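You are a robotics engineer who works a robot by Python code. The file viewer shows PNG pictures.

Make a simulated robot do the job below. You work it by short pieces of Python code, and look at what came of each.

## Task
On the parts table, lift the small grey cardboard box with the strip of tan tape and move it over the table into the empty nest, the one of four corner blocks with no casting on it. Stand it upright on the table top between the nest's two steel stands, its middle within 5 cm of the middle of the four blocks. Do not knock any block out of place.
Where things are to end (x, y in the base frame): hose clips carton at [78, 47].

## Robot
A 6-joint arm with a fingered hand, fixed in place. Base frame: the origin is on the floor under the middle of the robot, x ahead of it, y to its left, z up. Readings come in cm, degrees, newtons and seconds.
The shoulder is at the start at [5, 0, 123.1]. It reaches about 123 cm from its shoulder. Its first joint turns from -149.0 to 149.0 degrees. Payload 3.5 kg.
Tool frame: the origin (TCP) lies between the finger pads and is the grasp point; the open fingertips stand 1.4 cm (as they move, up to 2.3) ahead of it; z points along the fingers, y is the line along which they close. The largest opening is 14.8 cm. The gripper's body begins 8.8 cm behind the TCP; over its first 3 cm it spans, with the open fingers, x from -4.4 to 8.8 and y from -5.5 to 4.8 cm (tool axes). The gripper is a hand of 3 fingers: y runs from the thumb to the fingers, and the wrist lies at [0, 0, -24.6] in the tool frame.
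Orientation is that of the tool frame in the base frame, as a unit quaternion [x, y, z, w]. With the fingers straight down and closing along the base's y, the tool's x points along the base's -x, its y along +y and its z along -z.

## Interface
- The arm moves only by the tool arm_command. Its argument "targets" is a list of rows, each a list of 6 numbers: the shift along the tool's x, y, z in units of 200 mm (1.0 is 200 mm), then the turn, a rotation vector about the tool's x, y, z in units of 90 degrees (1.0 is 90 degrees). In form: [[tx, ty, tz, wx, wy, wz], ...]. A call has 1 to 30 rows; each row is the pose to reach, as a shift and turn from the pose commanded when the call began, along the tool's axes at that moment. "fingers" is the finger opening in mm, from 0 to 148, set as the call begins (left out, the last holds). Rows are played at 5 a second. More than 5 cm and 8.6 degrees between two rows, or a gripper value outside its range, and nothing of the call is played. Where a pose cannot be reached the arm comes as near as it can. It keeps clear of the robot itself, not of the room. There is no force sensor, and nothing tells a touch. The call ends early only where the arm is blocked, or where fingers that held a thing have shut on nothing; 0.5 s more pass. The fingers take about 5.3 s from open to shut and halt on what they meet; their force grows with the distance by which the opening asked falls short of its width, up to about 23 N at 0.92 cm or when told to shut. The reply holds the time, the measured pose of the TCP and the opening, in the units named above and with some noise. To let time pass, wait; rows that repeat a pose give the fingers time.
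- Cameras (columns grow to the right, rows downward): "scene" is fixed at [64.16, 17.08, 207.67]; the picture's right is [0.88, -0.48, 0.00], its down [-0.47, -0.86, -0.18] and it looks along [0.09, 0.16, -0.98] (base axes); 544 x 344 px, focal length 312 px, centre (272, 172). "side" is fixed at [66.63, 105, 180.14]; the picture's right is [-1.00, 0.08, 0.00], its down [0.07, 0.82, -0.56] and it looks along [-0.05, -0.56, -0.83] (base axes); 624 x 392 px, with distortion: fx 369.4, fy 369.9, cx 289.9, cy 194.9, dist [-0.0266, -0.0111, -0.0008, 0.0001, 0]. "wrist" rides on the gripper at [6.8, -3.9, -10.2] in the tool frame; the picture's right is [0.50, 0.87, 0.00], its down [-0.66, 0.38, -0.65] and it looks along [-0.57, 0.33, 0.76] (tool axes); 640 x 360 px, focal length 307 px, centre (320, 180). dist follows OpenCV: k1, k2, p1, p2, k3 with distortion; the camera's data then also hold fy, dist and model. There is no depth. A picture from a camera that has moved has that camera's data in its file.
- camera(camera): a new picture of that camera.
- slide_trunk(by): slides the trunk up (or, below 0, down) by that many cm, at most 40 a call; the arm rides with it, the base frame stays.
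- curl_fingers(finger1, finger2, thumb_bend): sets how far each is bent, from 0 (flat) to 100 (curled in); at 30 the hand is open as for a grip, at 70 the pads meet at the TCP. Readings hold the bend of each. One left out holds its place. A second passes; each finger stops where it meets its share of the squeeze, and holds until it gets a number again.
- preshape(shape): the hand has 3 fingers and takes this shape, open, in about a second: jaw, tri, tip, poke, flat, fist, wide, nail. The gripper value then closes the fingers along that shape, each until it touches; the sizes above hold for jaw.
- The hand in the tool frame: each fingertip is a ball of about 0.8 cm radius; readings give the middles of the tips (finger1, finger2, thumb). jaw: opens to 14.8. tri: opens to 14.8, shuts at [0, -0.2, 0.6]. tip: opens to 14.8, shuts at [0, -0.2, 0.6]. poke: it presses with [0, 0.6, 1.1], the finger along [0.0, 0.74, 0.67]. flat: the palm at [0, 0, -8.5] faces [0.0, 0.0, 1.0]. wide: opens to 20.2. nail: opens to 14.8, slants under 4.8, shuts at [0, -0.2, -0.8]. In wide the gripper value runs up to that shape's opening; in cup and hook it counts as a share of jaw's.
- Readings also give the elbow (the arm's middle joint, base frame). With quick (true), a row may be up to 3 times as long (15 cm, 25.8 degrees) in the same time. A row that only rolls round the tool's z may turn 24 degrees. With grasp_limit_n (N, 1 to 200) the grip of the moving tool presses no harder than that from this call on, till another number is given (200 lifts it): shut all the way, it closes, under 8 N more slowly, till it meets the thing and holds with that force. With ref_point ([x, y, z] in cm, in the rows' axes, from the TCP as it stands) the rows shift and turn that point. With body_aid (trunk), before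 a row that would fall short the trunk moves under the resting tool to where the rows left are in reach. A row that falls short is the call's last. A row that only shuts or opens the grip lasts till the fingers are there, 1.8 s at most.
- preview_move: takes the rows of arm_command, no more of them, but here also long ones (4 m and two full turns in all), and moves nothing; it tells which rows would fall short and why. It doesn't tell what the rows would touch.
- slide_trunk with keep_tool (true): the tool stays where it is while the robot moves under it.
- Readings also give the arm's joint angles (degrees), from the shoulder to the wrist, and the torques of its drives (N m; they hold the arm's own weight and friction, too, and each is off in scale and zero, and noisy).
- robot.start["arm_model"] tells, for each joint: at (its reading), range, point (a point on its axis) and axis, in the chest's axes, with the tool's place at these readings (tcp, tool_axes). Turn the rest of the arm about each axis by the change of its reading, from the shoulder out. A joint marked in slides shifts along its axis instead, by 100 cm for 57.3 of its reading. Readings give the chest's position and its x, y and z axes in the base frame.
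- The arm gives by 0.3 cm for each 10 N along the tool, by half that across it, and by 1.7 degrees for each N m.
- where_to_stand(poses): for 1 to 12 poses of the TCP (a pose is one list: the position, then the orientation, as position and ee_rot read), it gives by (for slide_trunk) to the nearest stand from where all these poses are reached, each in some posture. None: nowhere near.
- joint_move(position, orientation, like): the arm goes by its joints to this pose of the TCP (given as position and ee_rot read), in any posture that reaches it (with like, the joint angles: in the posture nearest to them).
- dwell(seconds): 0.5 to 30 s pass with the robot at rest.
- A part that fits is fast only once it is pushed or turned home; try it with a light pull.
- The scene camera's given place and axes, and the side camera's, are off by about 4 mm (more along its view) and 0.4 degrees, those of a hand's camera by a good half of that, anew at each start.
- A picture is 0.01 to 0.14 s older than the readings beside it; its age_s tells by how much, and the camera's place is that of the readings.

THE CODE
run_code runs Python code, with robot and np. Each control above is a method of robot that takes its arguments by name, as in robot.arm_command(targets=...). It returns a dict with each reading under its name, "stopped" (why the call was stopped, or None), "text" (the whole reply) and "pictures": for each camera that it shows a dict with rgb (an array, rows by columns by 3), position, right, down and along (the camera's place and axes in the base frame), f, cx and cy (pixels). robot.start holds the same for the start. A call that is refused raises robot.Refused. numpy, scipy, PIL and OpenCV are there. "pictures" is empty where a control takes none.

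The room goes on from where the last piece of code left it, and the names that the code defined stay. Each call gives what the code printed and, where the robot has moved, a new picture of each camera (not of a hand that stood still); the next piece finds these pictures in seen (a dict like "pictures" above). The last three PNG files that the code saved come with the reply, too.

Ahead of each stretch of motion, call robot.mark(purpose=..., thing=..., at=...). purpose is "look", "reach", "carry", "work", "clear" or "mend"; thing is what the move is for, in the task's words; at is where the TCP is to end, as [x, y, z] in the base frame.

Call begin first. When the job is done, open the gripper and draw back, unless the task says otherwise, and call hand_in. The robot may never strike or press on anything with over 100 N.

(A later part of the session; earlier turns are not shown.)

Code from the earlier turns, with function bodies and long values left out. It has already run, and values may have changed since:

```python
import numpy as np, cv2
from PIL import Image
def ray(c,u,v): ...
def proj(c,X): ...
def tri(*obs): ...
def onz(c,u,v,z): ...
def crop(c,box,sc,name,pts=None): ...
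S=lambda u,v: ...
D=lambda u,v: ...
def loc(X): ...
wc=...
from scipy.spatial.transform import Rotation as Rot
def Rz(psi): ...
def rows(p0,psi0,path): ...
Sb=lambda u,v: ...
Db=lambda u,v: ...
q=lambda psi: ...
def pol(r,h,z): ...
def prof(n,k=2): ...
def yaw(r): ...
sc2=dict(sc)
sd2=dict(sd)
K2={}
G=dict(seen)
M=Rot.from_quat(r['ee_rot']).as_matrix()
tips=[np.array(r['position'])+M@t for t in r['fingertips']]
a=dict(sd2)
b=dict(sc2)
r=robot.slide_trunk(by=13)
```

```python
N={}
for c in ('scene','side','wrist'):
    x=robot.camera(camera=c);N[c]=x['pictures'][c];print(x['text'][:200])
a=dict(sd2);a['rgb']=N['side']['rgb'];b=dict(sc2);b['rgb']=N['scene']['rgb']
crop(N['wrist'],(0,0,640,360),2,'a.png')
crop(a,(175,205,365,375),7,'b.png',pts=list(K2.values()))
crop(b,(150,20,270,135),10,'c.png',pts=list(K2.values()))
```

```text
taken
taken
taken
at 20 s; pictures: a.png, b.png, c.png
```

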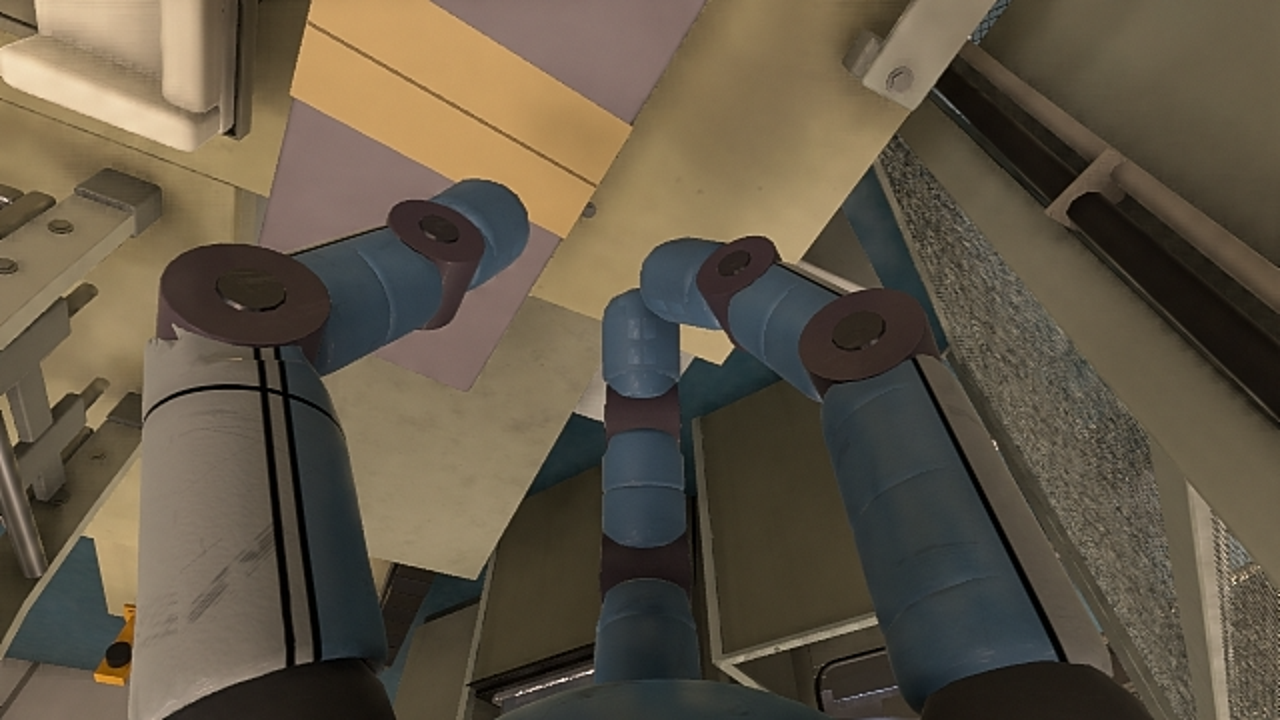

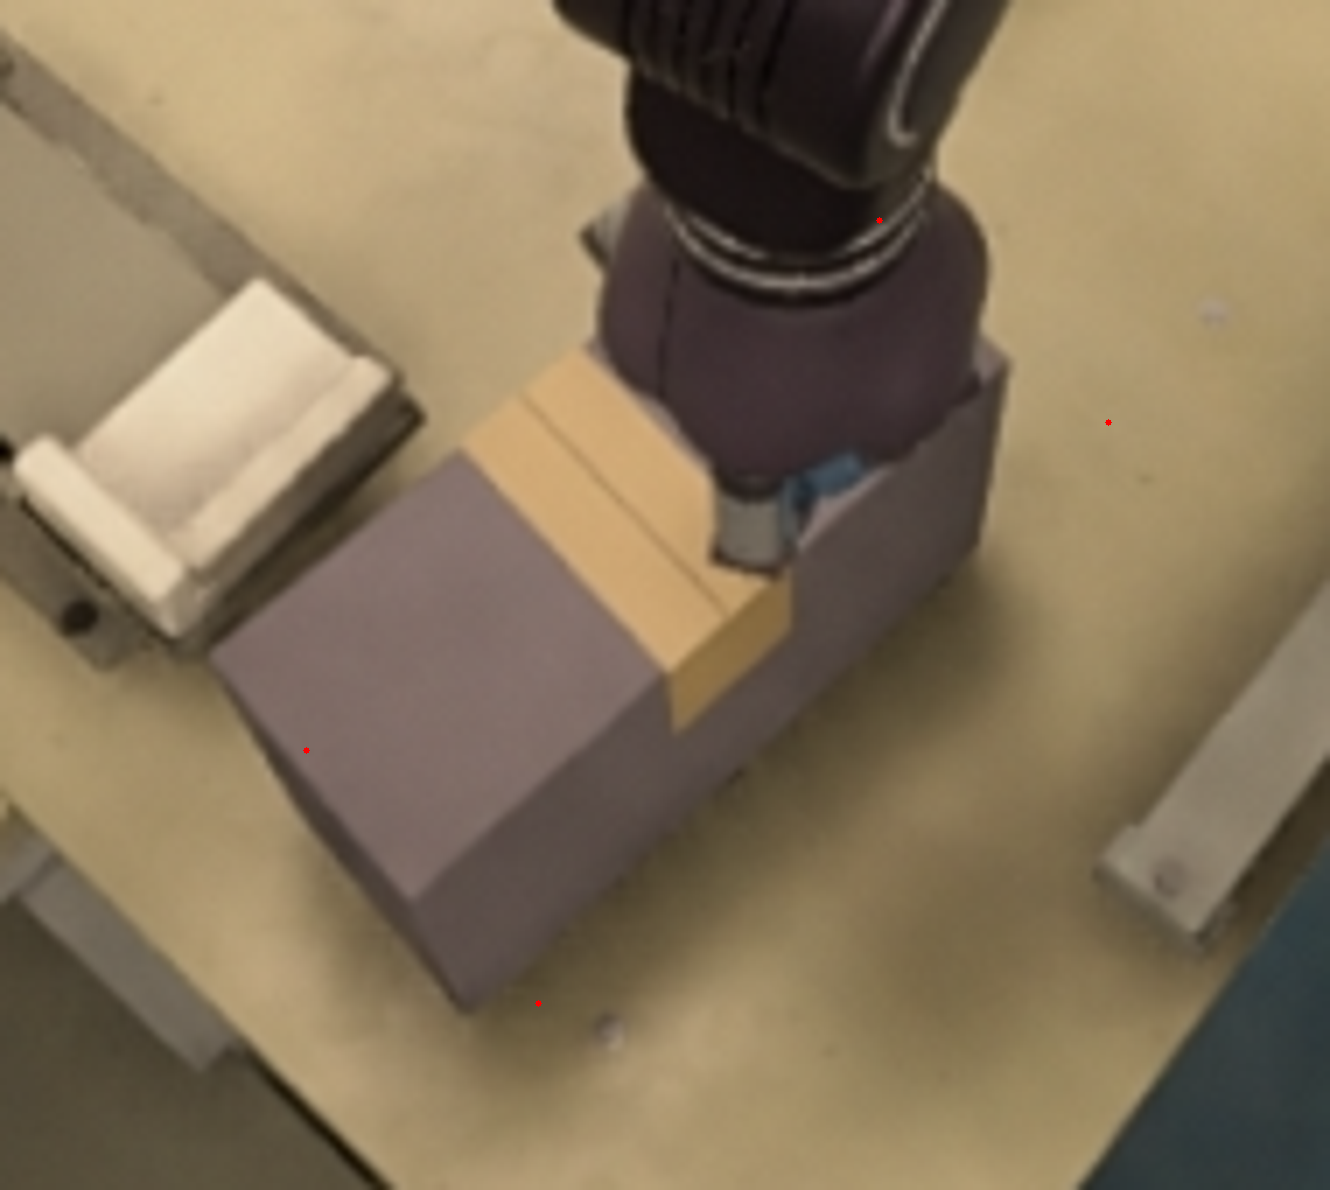

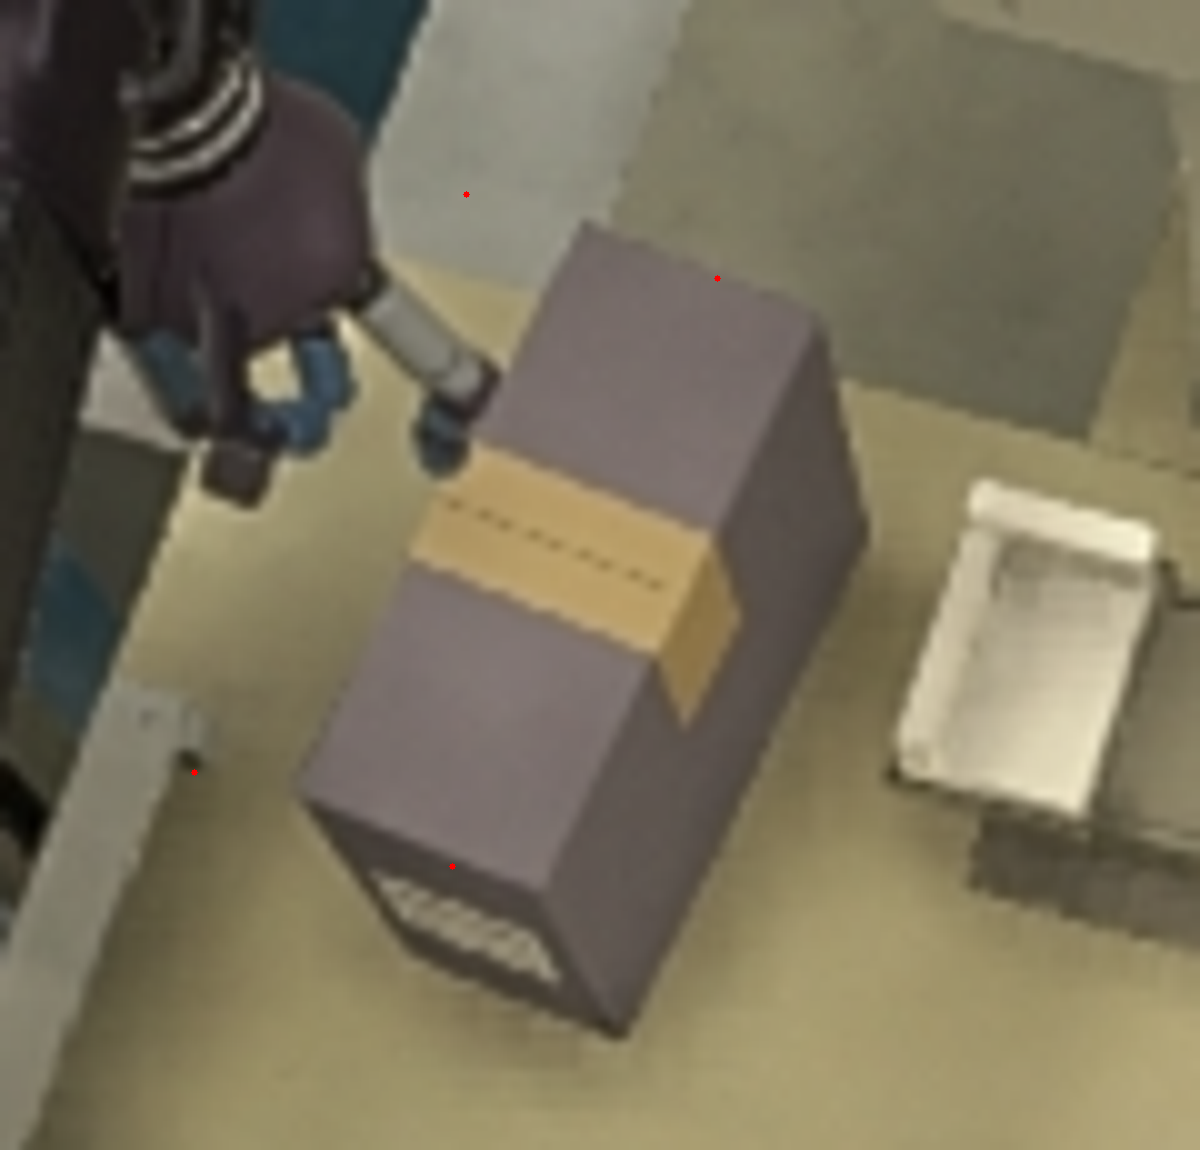

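```python
S3=lambda u,v:(sc2,150+u/10,20+v/10)
D3=lambda u,v:(sd2,175+u/7,205+v/7)
K3={}
for k,(a_,b_) in {'A':((585,216),(412,900)),'B':((822,312),(207,654)),'D':((295,790),(1012,362))}.items():
    X,e=tri(S3(*a_),D3(*b_));K3[k]=X;print(k,X,e,X-K2[k])
K3['C']=onz(*S3(543,890),105.7);print(K3['C'])
print('wrist A',onz(N['wrist'],467/2,392/2,105.6),'seam',onz(N['wrist'],308/2,22/2,105.6),onz(N['wrist'],596/2,187/2,105.6))
bc3=np.mean(list(K3.values()),0);L=(K3['A']+K3['B']-K3['C']-K3['D'])/2;W=(K3['A']+K3['D']-K3['B']-K3['C'])/2
print(bc3,np.linalg.norm(L),np.linalg.norm(W),np.degrees(np.arctan2(L[1],L[0])),np.degrees(np.arctan2(W[1],W[0]))-90)
def tj(u,v,x):
    o,d=ray(wc,u-2,v);p=o+d*(x-o[0])/d[0];return np.array([-p[1],p[2]])
for n,j2,j3,tip in [('jaw',(93.6,142),(106.4,65.2),(8.2,.61)),('wide',(15,148),None,(10.92,-1.4)),('grip',(59.5,143.5),(127,77.5),(7.36,.58)),('shut',(168,151),(261,135),(1.23,-.32)),('now',(125.5,145.5),(219.5,114),None)]:
    a2=tj(*j2,1.05);a3=tj(*j3,0.95) if j3 else None
    ang=lambda p,q_:(round(float(np.degrees(np.arctan2(q_[0]-p[0],q_[1]-p[1]))),1),round(float(np.hypot(q_[0]-p[0],q_[1]-p[1])),2))
    print(n,a2.round(2),None if a3 is None else a3.round(2),ang((3.8,-8.8),a2),ang(a2,a3) if j3 else ang(a2,tip),ang(a3,tip) if (j3 and tip) else None)
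```

```text
A [ 75.79  86.35 105.71] [0.02, 0.02] [ 3.39 -2.97  0.24]
B [ 81.64  78.91 105.78] [0.13, 0.13] [ 2.81 -3.    0.14]
D [ 57.13  71.58 105.67] [0.04, 0.04] [ 2.75 -2.24  0.01]
[ 63.1   64.16 105.7 ]
wrist A [ 75.64  86.41 105.6 ] seam [ 72.41  71.66 105.6 ] [ 66.41  79.2  105.6 ]
[ 69.415  75.25  105.715] 23.744919456591134 9.493971771603285 38.433701379253684 38.4995803033398
jaw [ 6.35 -4.58] [ 7.59 -1.49] (31.2, 4.93) (21.8, 3.33) (16.2, 2.19)
wide [ 7.24 -5.45] None (45.8, 4.8) (42.3, 5.47) None
grip [ 6.79 -4.96] [ 6.99 -1.63] (37.9, 4.86) (3.4, 3.34) (9.6, 2.24)
shut [ 5.   -3.97] [ 2.89 -1.45] (14.0, 4.98) (-39.9, 3.29) (-55.9, 2.01)
now [ 5.82 -4.33] [ 4.34 -1.34] (24.3, 4.91) (-26.3, 3.33) None
at 20 s; pictures: none, as the robot has not moved
```

```python
ba=38.45;u=np.array([np.cos(np.radians(ba)),np.sin(np.radians(ba)),0])
bc3=np.array([69.41,75.33,105.7])
g3=bc3-4.1*u;psi3=ba-90
robot.mark(purpose='mend',thing='small grey cardboard box with the strip of tan tape',at=[float(g3[0]),float(g3[1]),103.7])
pa=np.array(r['position']);ya=yaw(r);Ra=Rot.from_quat(r['ee_rot']).as_matrix()
def rowsR(p0,Ra,path):
    return [[float(x) for x in np.r_[Ra.T@(np.array(p,float)-p0)/20,Rot.from_matrix(Ra.T@Rz(ps)).as_rotvec(degrees=True)/90]] for p,ps in path]
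path=[(pa+(np.r_[g3[:2],pa[2]]-pa)*t,ya+(psi3-ya)*t) for t in prof(18)]
T=rowsR(pa,Ra,path)
pv=robot.preview_move(targets=T)['text'];print(g3,pv)
if pv.startswith('every row'):
    r=robot.arm_command(targets=T,fingers=201);print(r['text'])
```

```text
[ 66.19908047  72.78049107 105.7       ] every row is in reach
fingertips at the last pose, as now bent (base frame): [[66.0, 73.5, 114.3], [66.7, 72.4, 114.3], [63.5, 70.7, 114.4]]
clock: 24.2
position: [66.26, 72.78, 115.26]
ee_rot: [0.436, 0.9, -0.001, 0.0]
gripper_width: 20.19
shape: wide
bend: [5.0, 5.0, 0.0]
fingertips: [[9.5, 5.56, -1.1], [-9.5, 5.43, -1.09], [-0.01, -10.98, -1.33]]
joint angles: [-49.9, 0.0, 14.3, 14.9, 0.0, -90.0, 11.6]
joint torques: [-0.52, 0.02, 0.27, 0.09, 0.03, -0.04, 0.02]
elbow: [59.58, 64.79, 139.68]
joints allow a turn about the tool's z of: [160.0, -180.0]
trunk travel left (down, up): [-91.1, 5.9]
chest position: [0.03, 0.0, 139.89]
chest axes: [[1.0, 0.0, 0.0], [0.0, 1.0, -0.0002], [0.0, 0.0002, 1.0]]
at 24 s; pictures: scene, wrist, side
```

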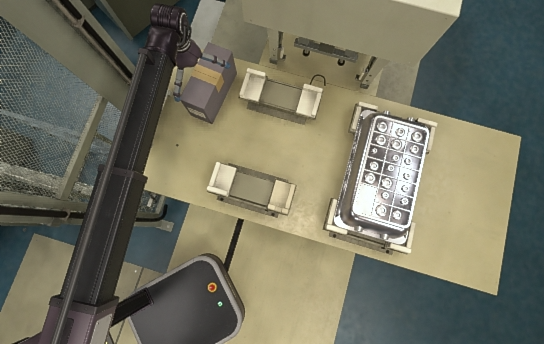

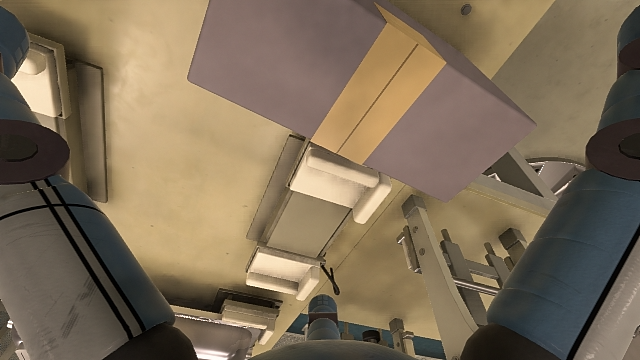

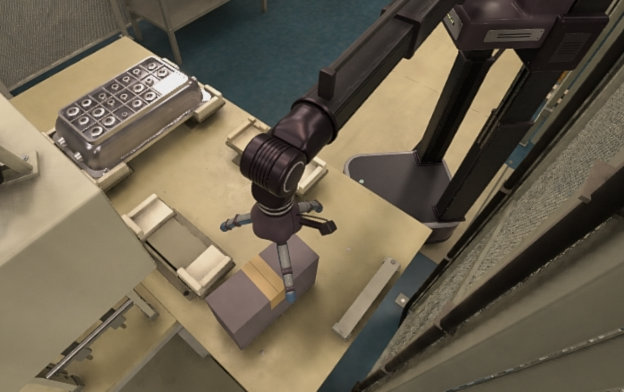

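```python
H2=dict(seen);w=H2['wrist'];pos=np.array(r['position']);Rt=Rz(yaw(r))
for z in (105.4,105.7):
    print(z,{k:(Rt.T@(onz(w,a_,b_,z)-pos)).round(2)[:2] for k,(a_,b_) in {'C':(187,80),'B':(445,203),'A':(537,125),'s1':(337,153),'s2':(418,44)}.items()})
print({k:(Rt.T@(v-pos)).round(2) for k,v in K3.items()})
crop(w,(170,0,560,230),4,'a.png',pts=list(K3.values()))
```

```text
105.4 {'C': array([-5.09, -7.55]), 'B': array([-4.97, 16.32]), 'A': array([ 4.61, 16.26]), 's1': array([-5.15,  4.55]), 's2': array([4.58, 4.48])}
105.7 {'C': array([-4.91, -7.5 ]), 'B': array([-4.8 , 16.03]), 'A': array([ 4.65, 15.96]), 's1': array([-4.97,  4.42]), 's2': array([4.61, 4.36])}
{'A': array([ 4.74, 15.89,  9.55]), 'B': array([-4.72, 15.87,  9.48]), 'D': array([ 4.72, -7.91,  9.59]), 'C': array([-4.81, -7.82,  9.56])}
at 24 s; pictures: a.png
```

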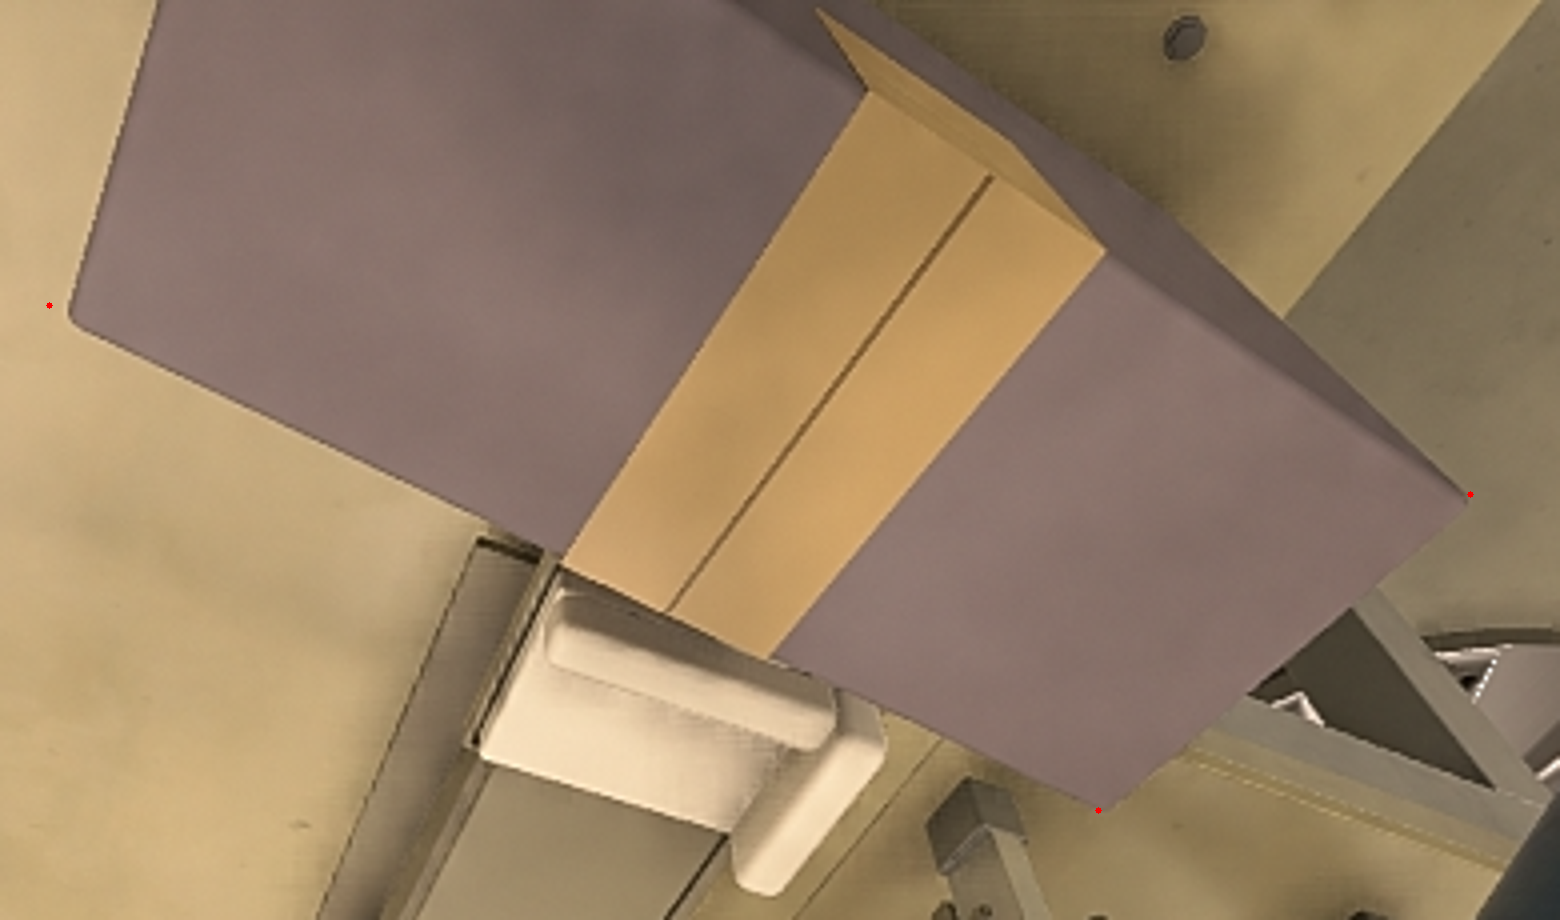

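```python
robot.mark(purpose='mend',thing='small grey cardboard box with the strip of tan tape',at=[66.2,72.8,103.6])
r=robot.slide_trunk(by=-11.7);print(r['text']);r_free=r
if not r['stopped']:
    r=robot.curl_fingers(finger1=75,finger2=75);print(r['text'])
```

```text
clock: 26.0
position: [66.18, 72.72, 103.6]
ee_rot: [0.434, 0.901, 0.001, -0.001]
gripper_width: 20.19
shape: wide
bend: [5.0, 5.0, 0.0]
fingertips: [[9.5, 5.56, -1.1], [-9.5, 5.43, -1.09], [-0.01, -10.98, -1.33]]
joint angles: [-49.9, 0.0, 14.3, 14.9, 0.1, -90.0, 11.5]
joint torques: [-0.49, 0.02, 0.26, 0.24, -0.05, -0.06, 0.06]
elbow: [59.86, 64.9, 127.87]
trunk travel left (down, up): [-79.4, 17.6]
chest position: [0.01, 0.15, 128.21]
chest axes: [[1.0, 0.0, 0.0], [0.0, 1.0, -0.0002], [0.0, 0.0002, 1.0]]
clock: 27.4
position: [66.46, 72.88, 103.73]
ee_rot: [0.436, 0.9, 0.002, 0.001]
gripper_width: 13.42
shape: fingers
bend: [41.0, 40.0, 0.0]
fingertips: [[5.35, 2.83, 1.05], [-5.49, 3.04, 1.05], [-0.01, -10.98, -1.33]]
joint angles: [-49.9, 0.0, 14.3, 14.9, 0.0, -89.8, 11.5]
joint torques: [-1.83, -0.01, -3.43, -2.95, 0.43, -0.81, 0.03]
elbow: [59.86, 65.29, 127.86]
trunk travel left (down, up): [-79.4, 17.6]
chest position: [0.02, 0.15, 128.24]
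chest axes: [[1.0, -0.0003, -0.0001], [0.0003, 1.0, -0.0002], [0.0001, 0.0002, 1.0]]
at 27 s; pictures: scene, wrist, side
```

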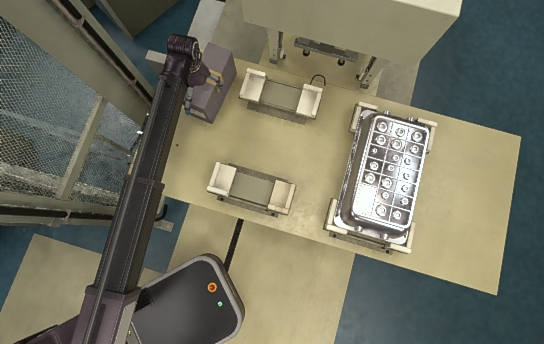

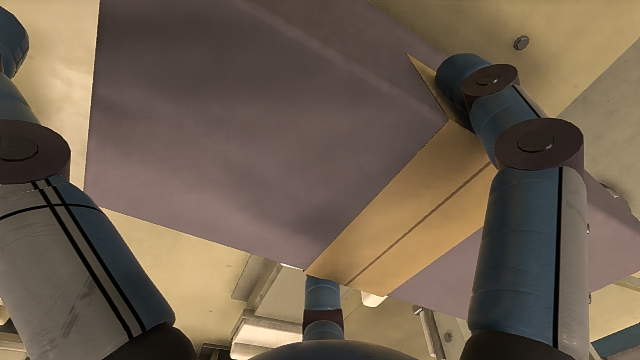

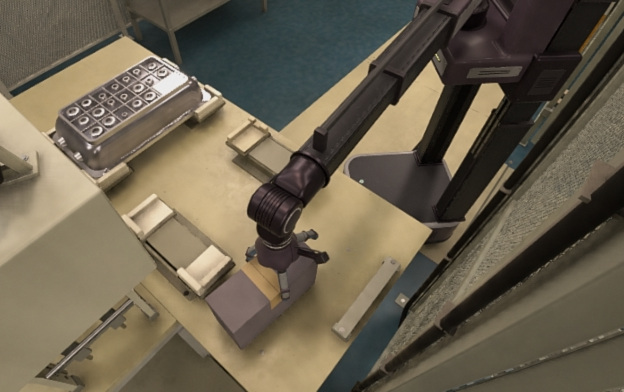

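```python
r=robot.dwell(seconds=1.0);print(r['text'])
```

```text
clock: 28.4
position: [66.42, 72.91, 103.72]
ee_rot: [0.436, 0.9, 0.002, 0.001]
gripper_width: 13.31
shape: fingers
bend: [42.0, 40.0, 0.0]
fingertips: [[5.22, 2.79, 0.95], [-5.5, 2.99, 0.89], [-0.01, -10.98, -1.33]]
joint angles: [-49.9, 0.0, 14.3, 14.9, 0.0, -89.8, 11.6]
joint torques: [-1.23, 0.01, -2.62, -2.7, 0.37, -0.8, -0.01]
elbow: [59.8, 64.84, 127.99]
trunk travel left (down, up): [-79.4, 17.6]
chest position: [0.02, 0.15, 128.23]
chest axes: [[1.0, 0.0, -0.0001], [0.0, 1.0, -0.0002], [0.0001, 0.0002, 1.0]]
at 28 s; pictures: scene, wrist, side
```

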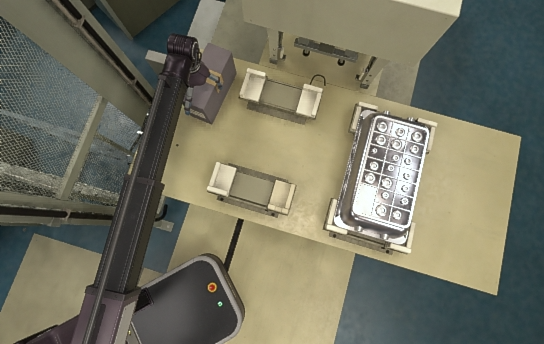

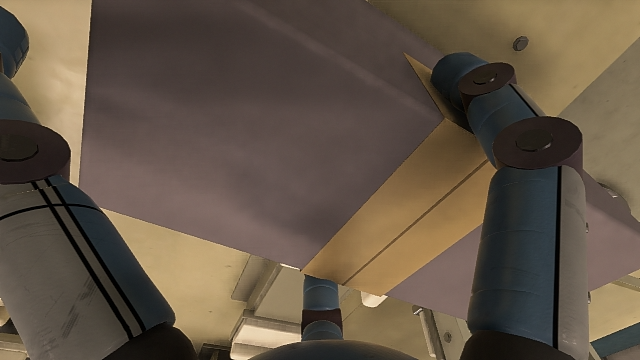

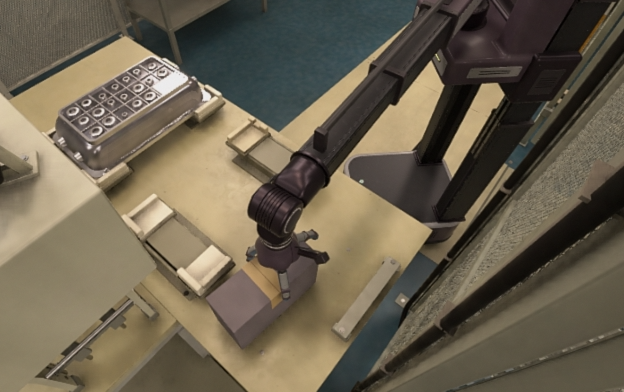

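```python
G2=dict(seen);rg2=r
robot.mark(purpose='carry',thing='small grey cardboard box with the strip of tan tape',at=[75.2,49.8,103.7])
r=robot.slide_trunk(by=2);print(r['text'])
```

```text
clock: 29.5
position: [66.19, 72.92, 105.97]
ee_rot: [0.436, 0.9, -0.001, -0.004]
gripper_width: 13.17
shape: fingers
bend: [42.0, 41.0, 0.0]
fingertips: [[5.33, 2.67, 1.06], [-5.28, 2.71, 1.18], [-0.01, -10.98, -1.33]]
joint angles: [-49.9, 0.0, 14.4, 15.0, 0.3, -90.3, 11.5]
joint torques: [0.32, 0.0, 0.0, -0.11, 0.08, 0.29, 0.01]
elbow: [59.76, 65.28, 129.94]
trunk travel left (down, up): [-81.4, 15.6]
chest position: [0.07, 0.04, 130.39]
chest axes: [[1.0, 0.0001, -0.0004], [-0.0001, 1.0, -0.0006], [0.0004, 0.0006, 1.0]]
at 30 s; pictures: scene, wrist, side
```

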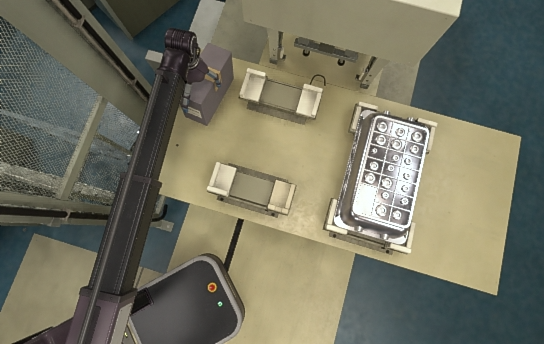

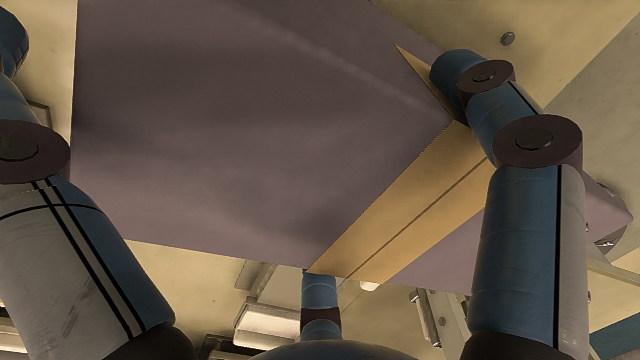

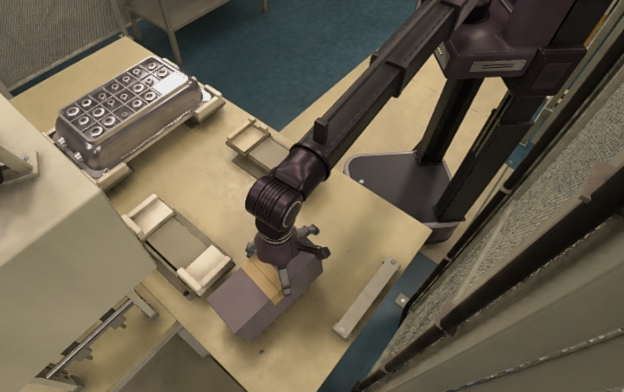

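```python
L1=dict(seen);rl1=r
a=dict(sd2);a['rgb']=L1['side']['rgb'];b=dict(sc2);b['rgb']=L1['scene']['rgb']
Image.fromarray(np.vstack([G2['wrist']['rgb'],L1['wrist']['rgb']])).resize((1280,1440),Image.BICUBIC).save('a.png')
crop(a,(175,205,365,375),7,'b.png',pts=list(K3.values()))
crop(b,(150,20,270,135),10,'c.png',pts=list(K3.values()))
```

```text
at 30 s; pictures: a.png, b.png, c.png
```

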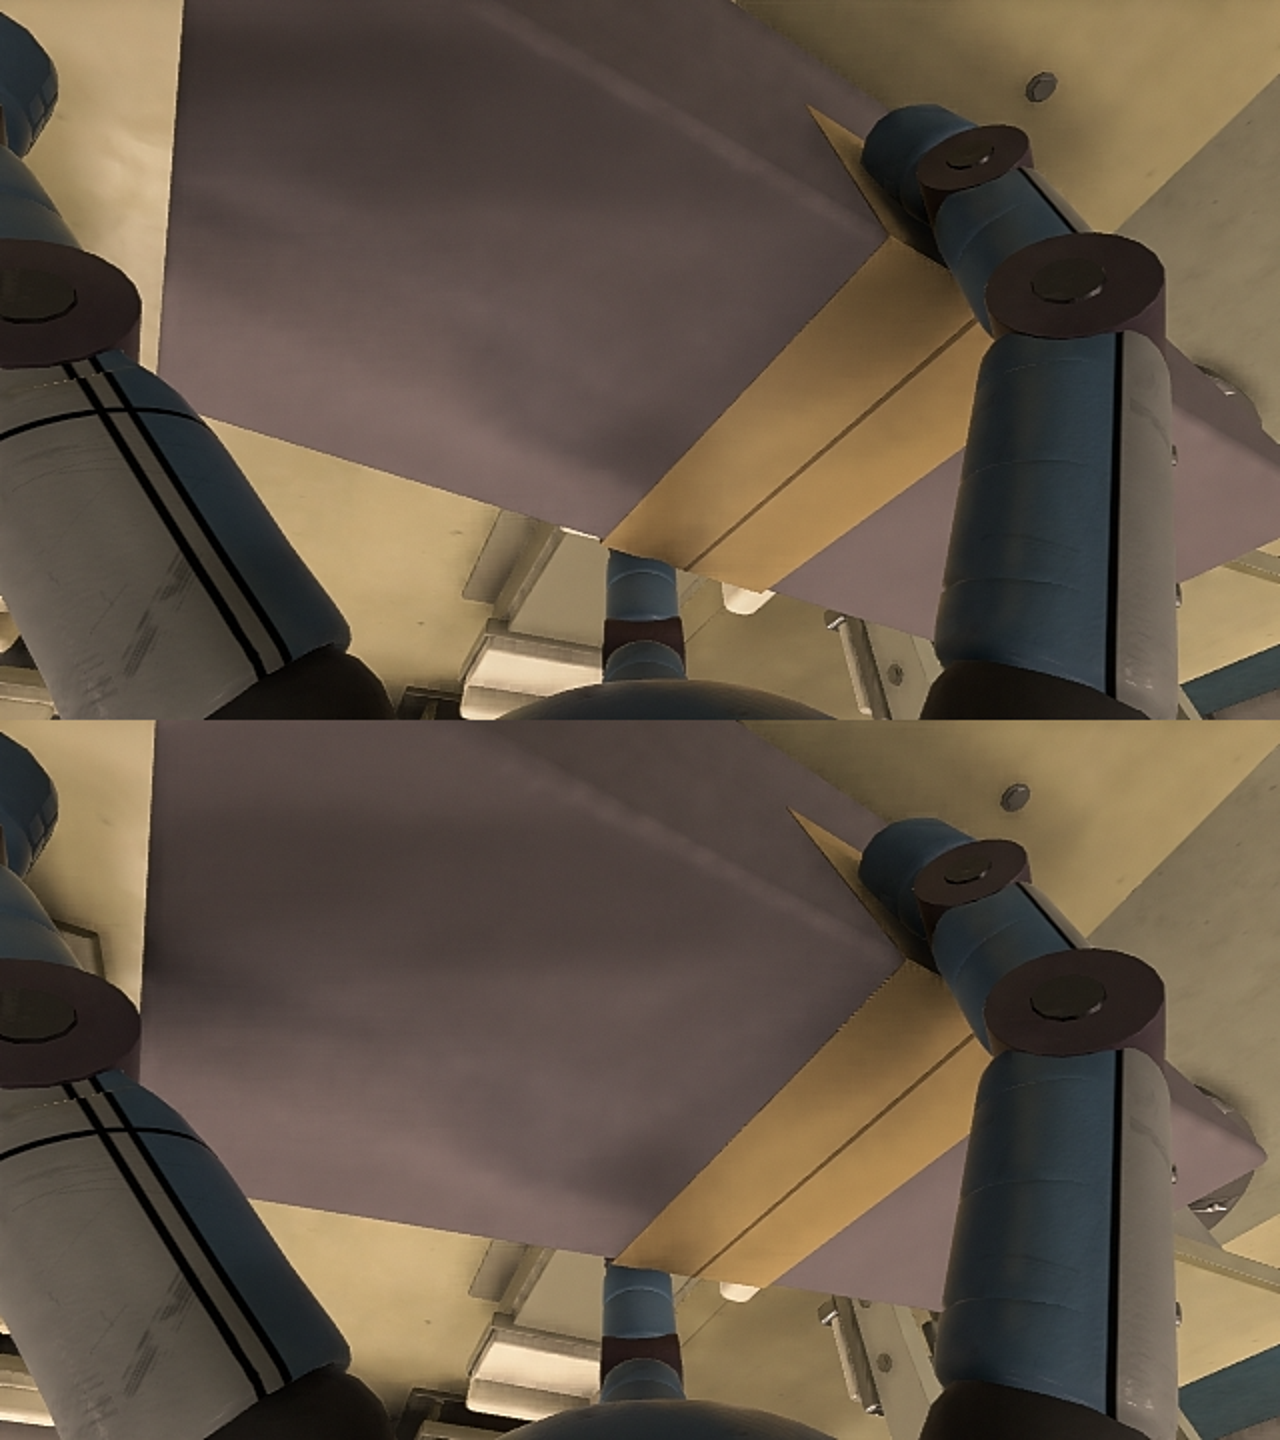

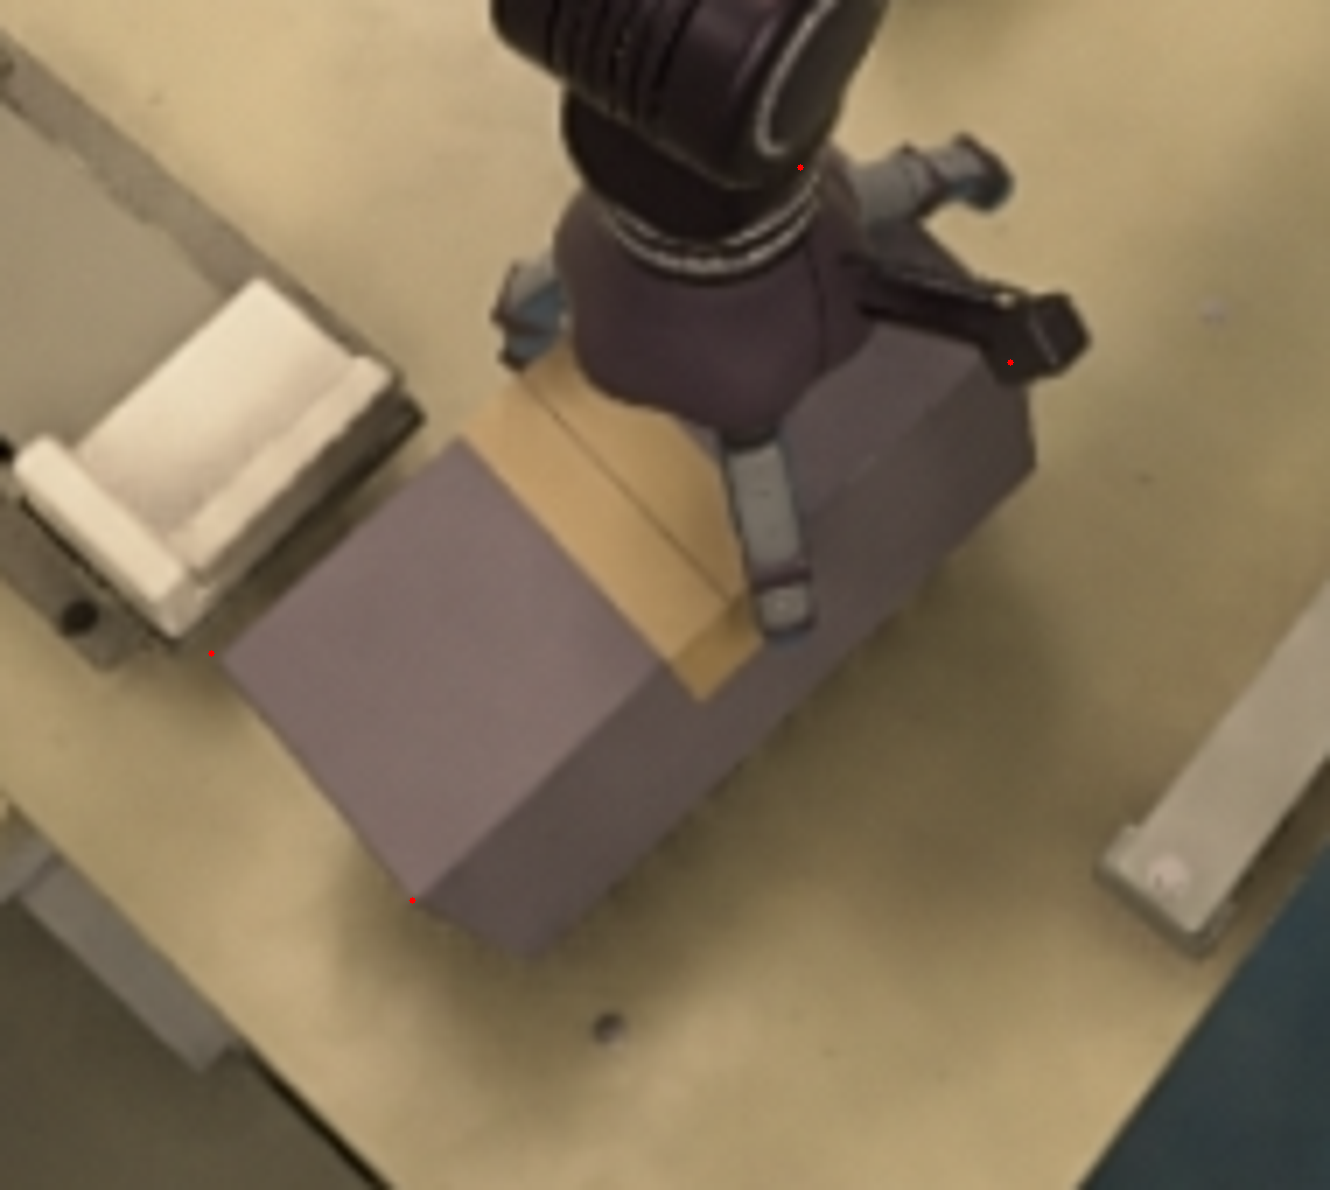

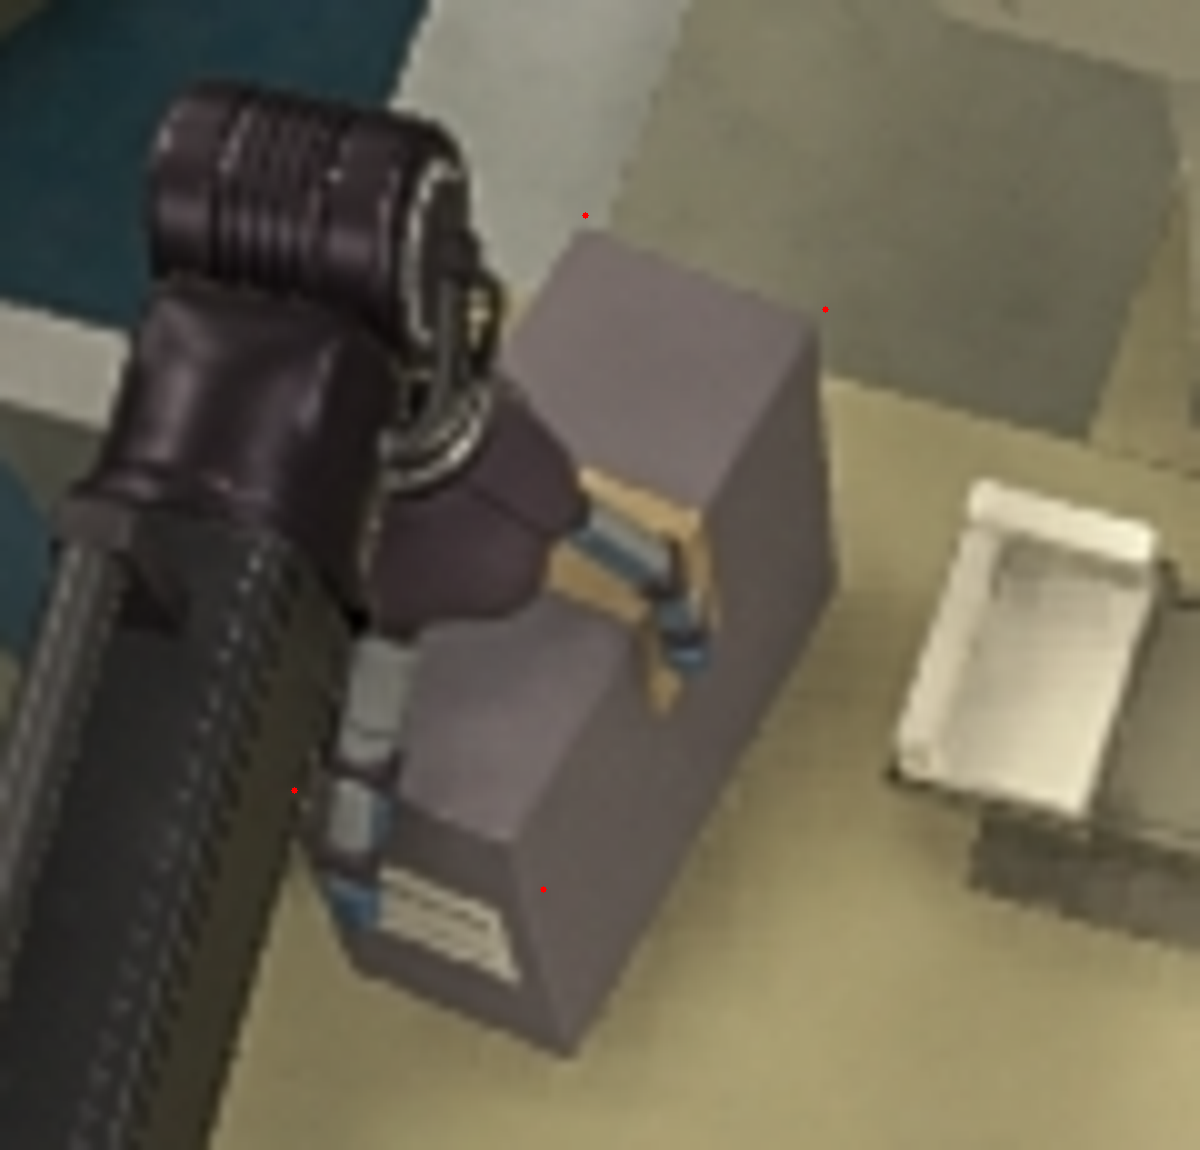

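```python
from scipy.optimize import least_squares
Lb,Wb,Hb=23.75,9.55,15.4
BP={'A':(Lb/2,Wb/2,0),'B':(Lb/2,-Wb/2,0),'C':(-Lb/2,-Wb/2,0),'D':(-Lb/2,Wb/2,0)}
BP.update({k.lower():(v[0],v[1],-Hb) for k,v in list(BP.items())})
BP.update({'tnR':(-2.4,-Wb/2,.03),'tnL':(-2.4,Wb/2,.03),'tfR':(2.4,-Wb/2,.03),'tfL':(2.4,Wb/2,.03),'sR':(0,-Wb/2,.03),'sL':(0,Wb/2,.03)})
def bp(x,k): return x[:3]+Rot.from_euler('ZYX',x[3:],degrees=True).apply(BP[k])
def fit(ob,x0):
    f=lambda x:np.concatenate([(proj(c,bp(x,k))-[u_,v_])*(0.25 if c['f']<310 else 1) for k,(c,u_,v_) in ob])
    o=least_squares(f,x0);print('pose',o.x.round(2),'res',o.fun.round(1))
    print({k:bp(o.x,k).round(1).tolist() for k in 'ABCDabcd'});return o.x
w=L1['wrist']
x0=fit([('A',S3(585,216)),('B',S3(822,312)),('C',S3(543,890)),('D',S3(295,790)),('c',S3(624,1043)),('b',S3(872,535)),('A',D3(412,900)),('B',D3(207,654)),('D',D3(1012,362)),('a',D3(467,1015)),('d',D3(980,548))],np.r_[bc3,38,0,0])
x1=fit([('A',S3(578,224)),('B',S3(817,318)),('C',S3(511,843)),('c',S3(573,1061)),('b',S3(838,585)),('A',D3(417,900)),('B',D3(218,657)),('a',D3(527,965)),('d',D3(1038,466)),
 ('tnL',(w,905/2,238/2)),('tnR',(w,612/2,544/2)),('tfR',(w,763/2,568/2)),('A',(w,1268/2,437/2))],x0)
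pos=np.array(r['position']);M=Rot.from_quat(r['ee_rot']).as_matrix()
print('near top edge in tool',M.T@((bp(x1,'C')+bp(x1,'D'))/2-pos),'centre',M.T@((bp(x1,'A')+bp(x1,'c'))/2-pos))
```

```text
pose [ 6.9430e+01  7.5240e+01  1.0563e+02  3.8140e+01 -1.0000e-02 -4.0000e-02] res [ 0.2  0.1  0.7  0.1 -0.1  0.2 -0.1 -0.1  0.2 -0.3  0.4 -0.9 -0.   0.
  0.4 -0.2 -0.2  0.5  0.4  0.1  0.2 -0.5]
{'A': [75.8, 86.3, 105.6], 'B': [81.7, 78.8, 105.6], 'C': [63.0, 64.2, 105.6], 'D': [57.1, 71.7, 105.6], 'a': [75.8, 86.3, 90.2], 'b': [81.7, 78.8, 90.2], 'c': [63.0, 64.1, 90.2], 'd': [57.1, 71.7, 90.2]}
pose [ 6.9440e+01  7.5490e+01  1.0744e+02  3.7850e+01  9.7800e+00 -4.0000e-02] res [ 0.7 -0.5  0.9 -0.2  0.4 -0.6  0.1 -0.6  0.8 -0.4 -0.2  0.8 -0.4  0.1
  1.  -0.3  0.1 -0.1 -0.  -0.7 -1.2  0.  -0.7  0.   0.4  0. ]
{'A': [75.7, 86.4, 105.4], 'B': [81.6, 78.9, 105.4], 'C': [63.1, 64.5, 109.5], 'D': [57.3, 72.1, 109.5], 'a': [73.7, 84.8, 90.2], 'b': [79.5, 77.3, 90.2], 'c': [61.1, 62.9, 94.3], 'd': [55.2, 70.5, 94.3]}
near top edge in tool [ 0.12100255 -7.58038772 -3.44684335] centre [-0.0270393   2.86418311  6.10274559]
at 30 s; pictures: none, as the robot has not moved
```

```python
robot.mark(purpose='carry',thing='small grey cardboard box with the strip of tan tape',at=[75.4,49.6,103.7])
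r=robot.slide_trunk(by=12);print(r['text'])
```

```text
clock: 31.4
position: [66.32, 72.73, 117.83]
ee_rot: [0.435, 0.9, -0.001, -0.004]
gripper_width: 13.17
shape: fingers
bend: [42.0, 41.0, 0.0]
fingertips: [[5.33, 2.67, 1.06], [-5.28, 2.71, 1.18], [-0.01, -10.98, -1.33]]
joint angles: [-49.8, 0.0, 14.4, 14.9, 0.3, -90.2, 11.4]
joint torques: [-0.41, 0.02, 0.25, -0.04, 0.0, 0.2, 0.02]
elbow: [59.89, 64.96, 142.23]
trunk travel left (down, up): [-93.4, 3.6]
chest position: [0.1, 0.04, 142.41]
chest axes: [[1.0, -0.0001, -0.0004], [0.0001, 1.0, -0.0006], [0.0004, 0.0006, 1.0]]
at 31 s; pictures: scene, wrist, side
```

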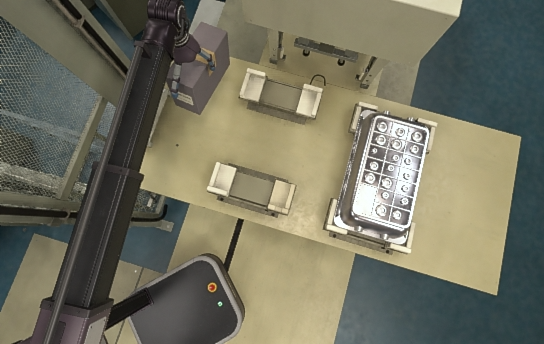

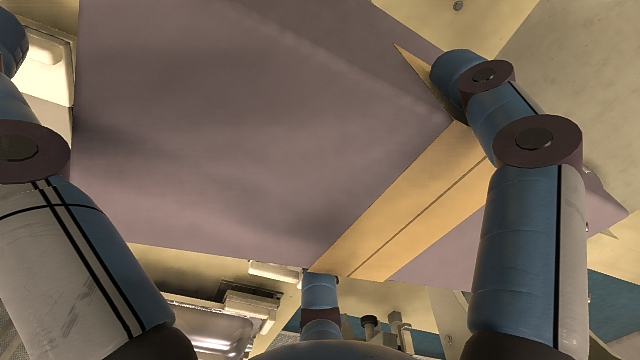

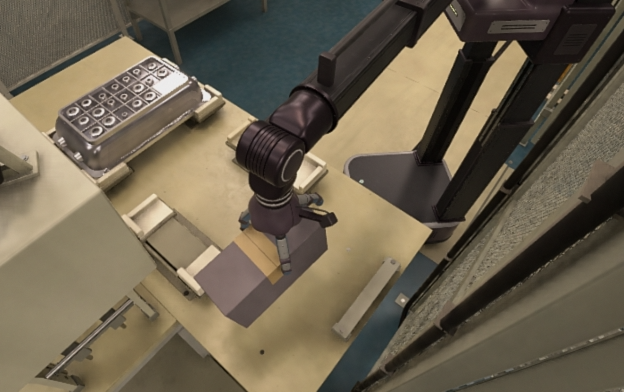

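```python
z=r['position'][2];pa=np.array([66.25,72.78,z]);pb=np.array([75.4,49.6,z]);pc=np.array([65.5,60.5,z])
ts=prof(20,5)
path=[((1-t)**2*pa+2*t*(1-t)*pc+t*t*pb,psi3+(-134.6-psi3)*t) for t in ts]
T=rows(pa,psi3,path)
pv=robot.preview_move(targets=T)['text'];print(pv)
if pv.startswith('every row'):
    robot.mark(purpose='carry',thing='small grey cardboard box with the strip of tan tape',at=[75.4,49.6,103.7])
    r=robot.arm_command(targets=T);print(r['text'])
```

```text
every row is in reach
fingertips at the last pose, as now bent (base frame): [[80.9, 51.5, 116.2], [73.4, 43.8, 116.1], [67.6, 57.2, 118.5]]
clock: 35.9
position: [75.44, 49.52, 117.85]
ee_rot: [0.923, 0.385, 0.001, -0.002]
gripper_width: 13.17
shape: fingers
bend: [42.0, 41.0, 0.0]
fingertips: [[5.33, 2.67, 1.06], [-5.28, 2.71, 1.18], [-0.01, -10.98, -1.33]]
joint angles: [-35.1, 0.0, 11.8, 12.3, 0.2, -89.9, 79.8]
joint torques: [0.16, 0.02, 0.16, 0.04, -0.17, 0.08, 0.02]
elbow: [67.18, 43.32, 141.95]
joints allow a turn about the tool's z of: [0.0, 0.0]
trunk travel left (down, up): [-93.4, 3.6]
chest position: [0.12, 0.03, 142.43]
chest axes: [[1.0, 0.0, -0.0005], [0.0, 1.0, -0.0005], [0.0005, 0.0005, 1.0]]
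at 36 s; pictures: scene, wrist, side
```

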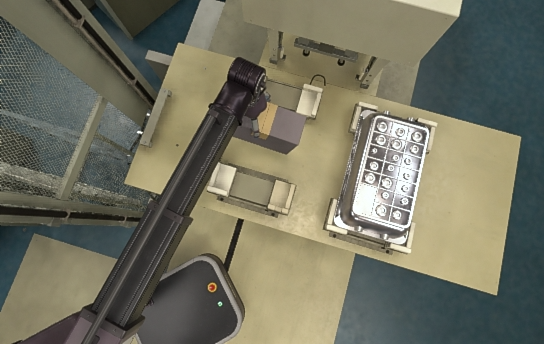

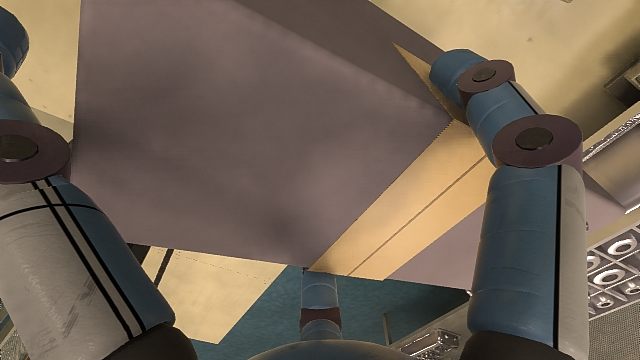

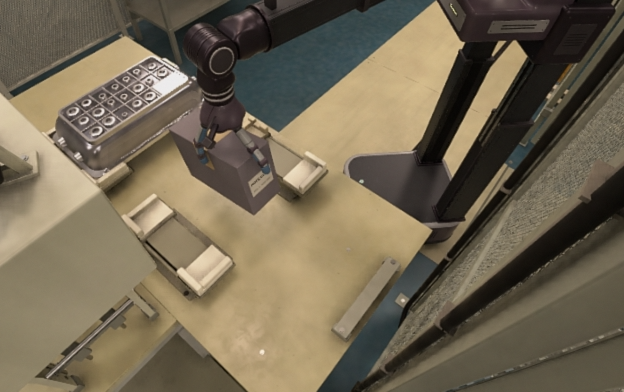

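```python
r=robot.slide_trunk(by=-11.5);print(r['position'],r['joint torques'],r['stopped'])
if not r['stopped']:
    r=robot.slide_trunk(by=-2.5);print(r['text'])
```

```text
[75.35, 49.52, 106.3] [-0.72, 0.05, -0.34, -0.44, -0.22, 0.07, 0.07] None
clock: 38.7
position: [75.29, 49.58, 103.95]
ee_rot: [0.922, 0.387, 0.002, 0.0]
gripper_width: 13.18
shape: fingers
bend: [42.0, 42.0, 0.0]
fingertips: [[5.33, 2.67, 1.06], [-5.33, 2.6, 1.14], [-0.01, -10.98, -1.33]]
joint angles: [-35.2, 0.0, 11.8, 12.3, -0.1, -89.8, 79.8]
joint torques: [0.12, 0.02, -1.09, -1.34, -0.02, -0.43, 0.06]
elbow: [66.97, 44.02, 128.13]
trunk travel left (down, up): [-79.4, 17.6]
chest position: [-0.1, -0.01, 128.42]
chest axes: [[1.0, 0.0001, 0.0007], [-0.0001, 1.0, 0.0002], [-0.0007, -0.0002, 1.0]]
at 39 s; pictures: scene, wrist, side
```

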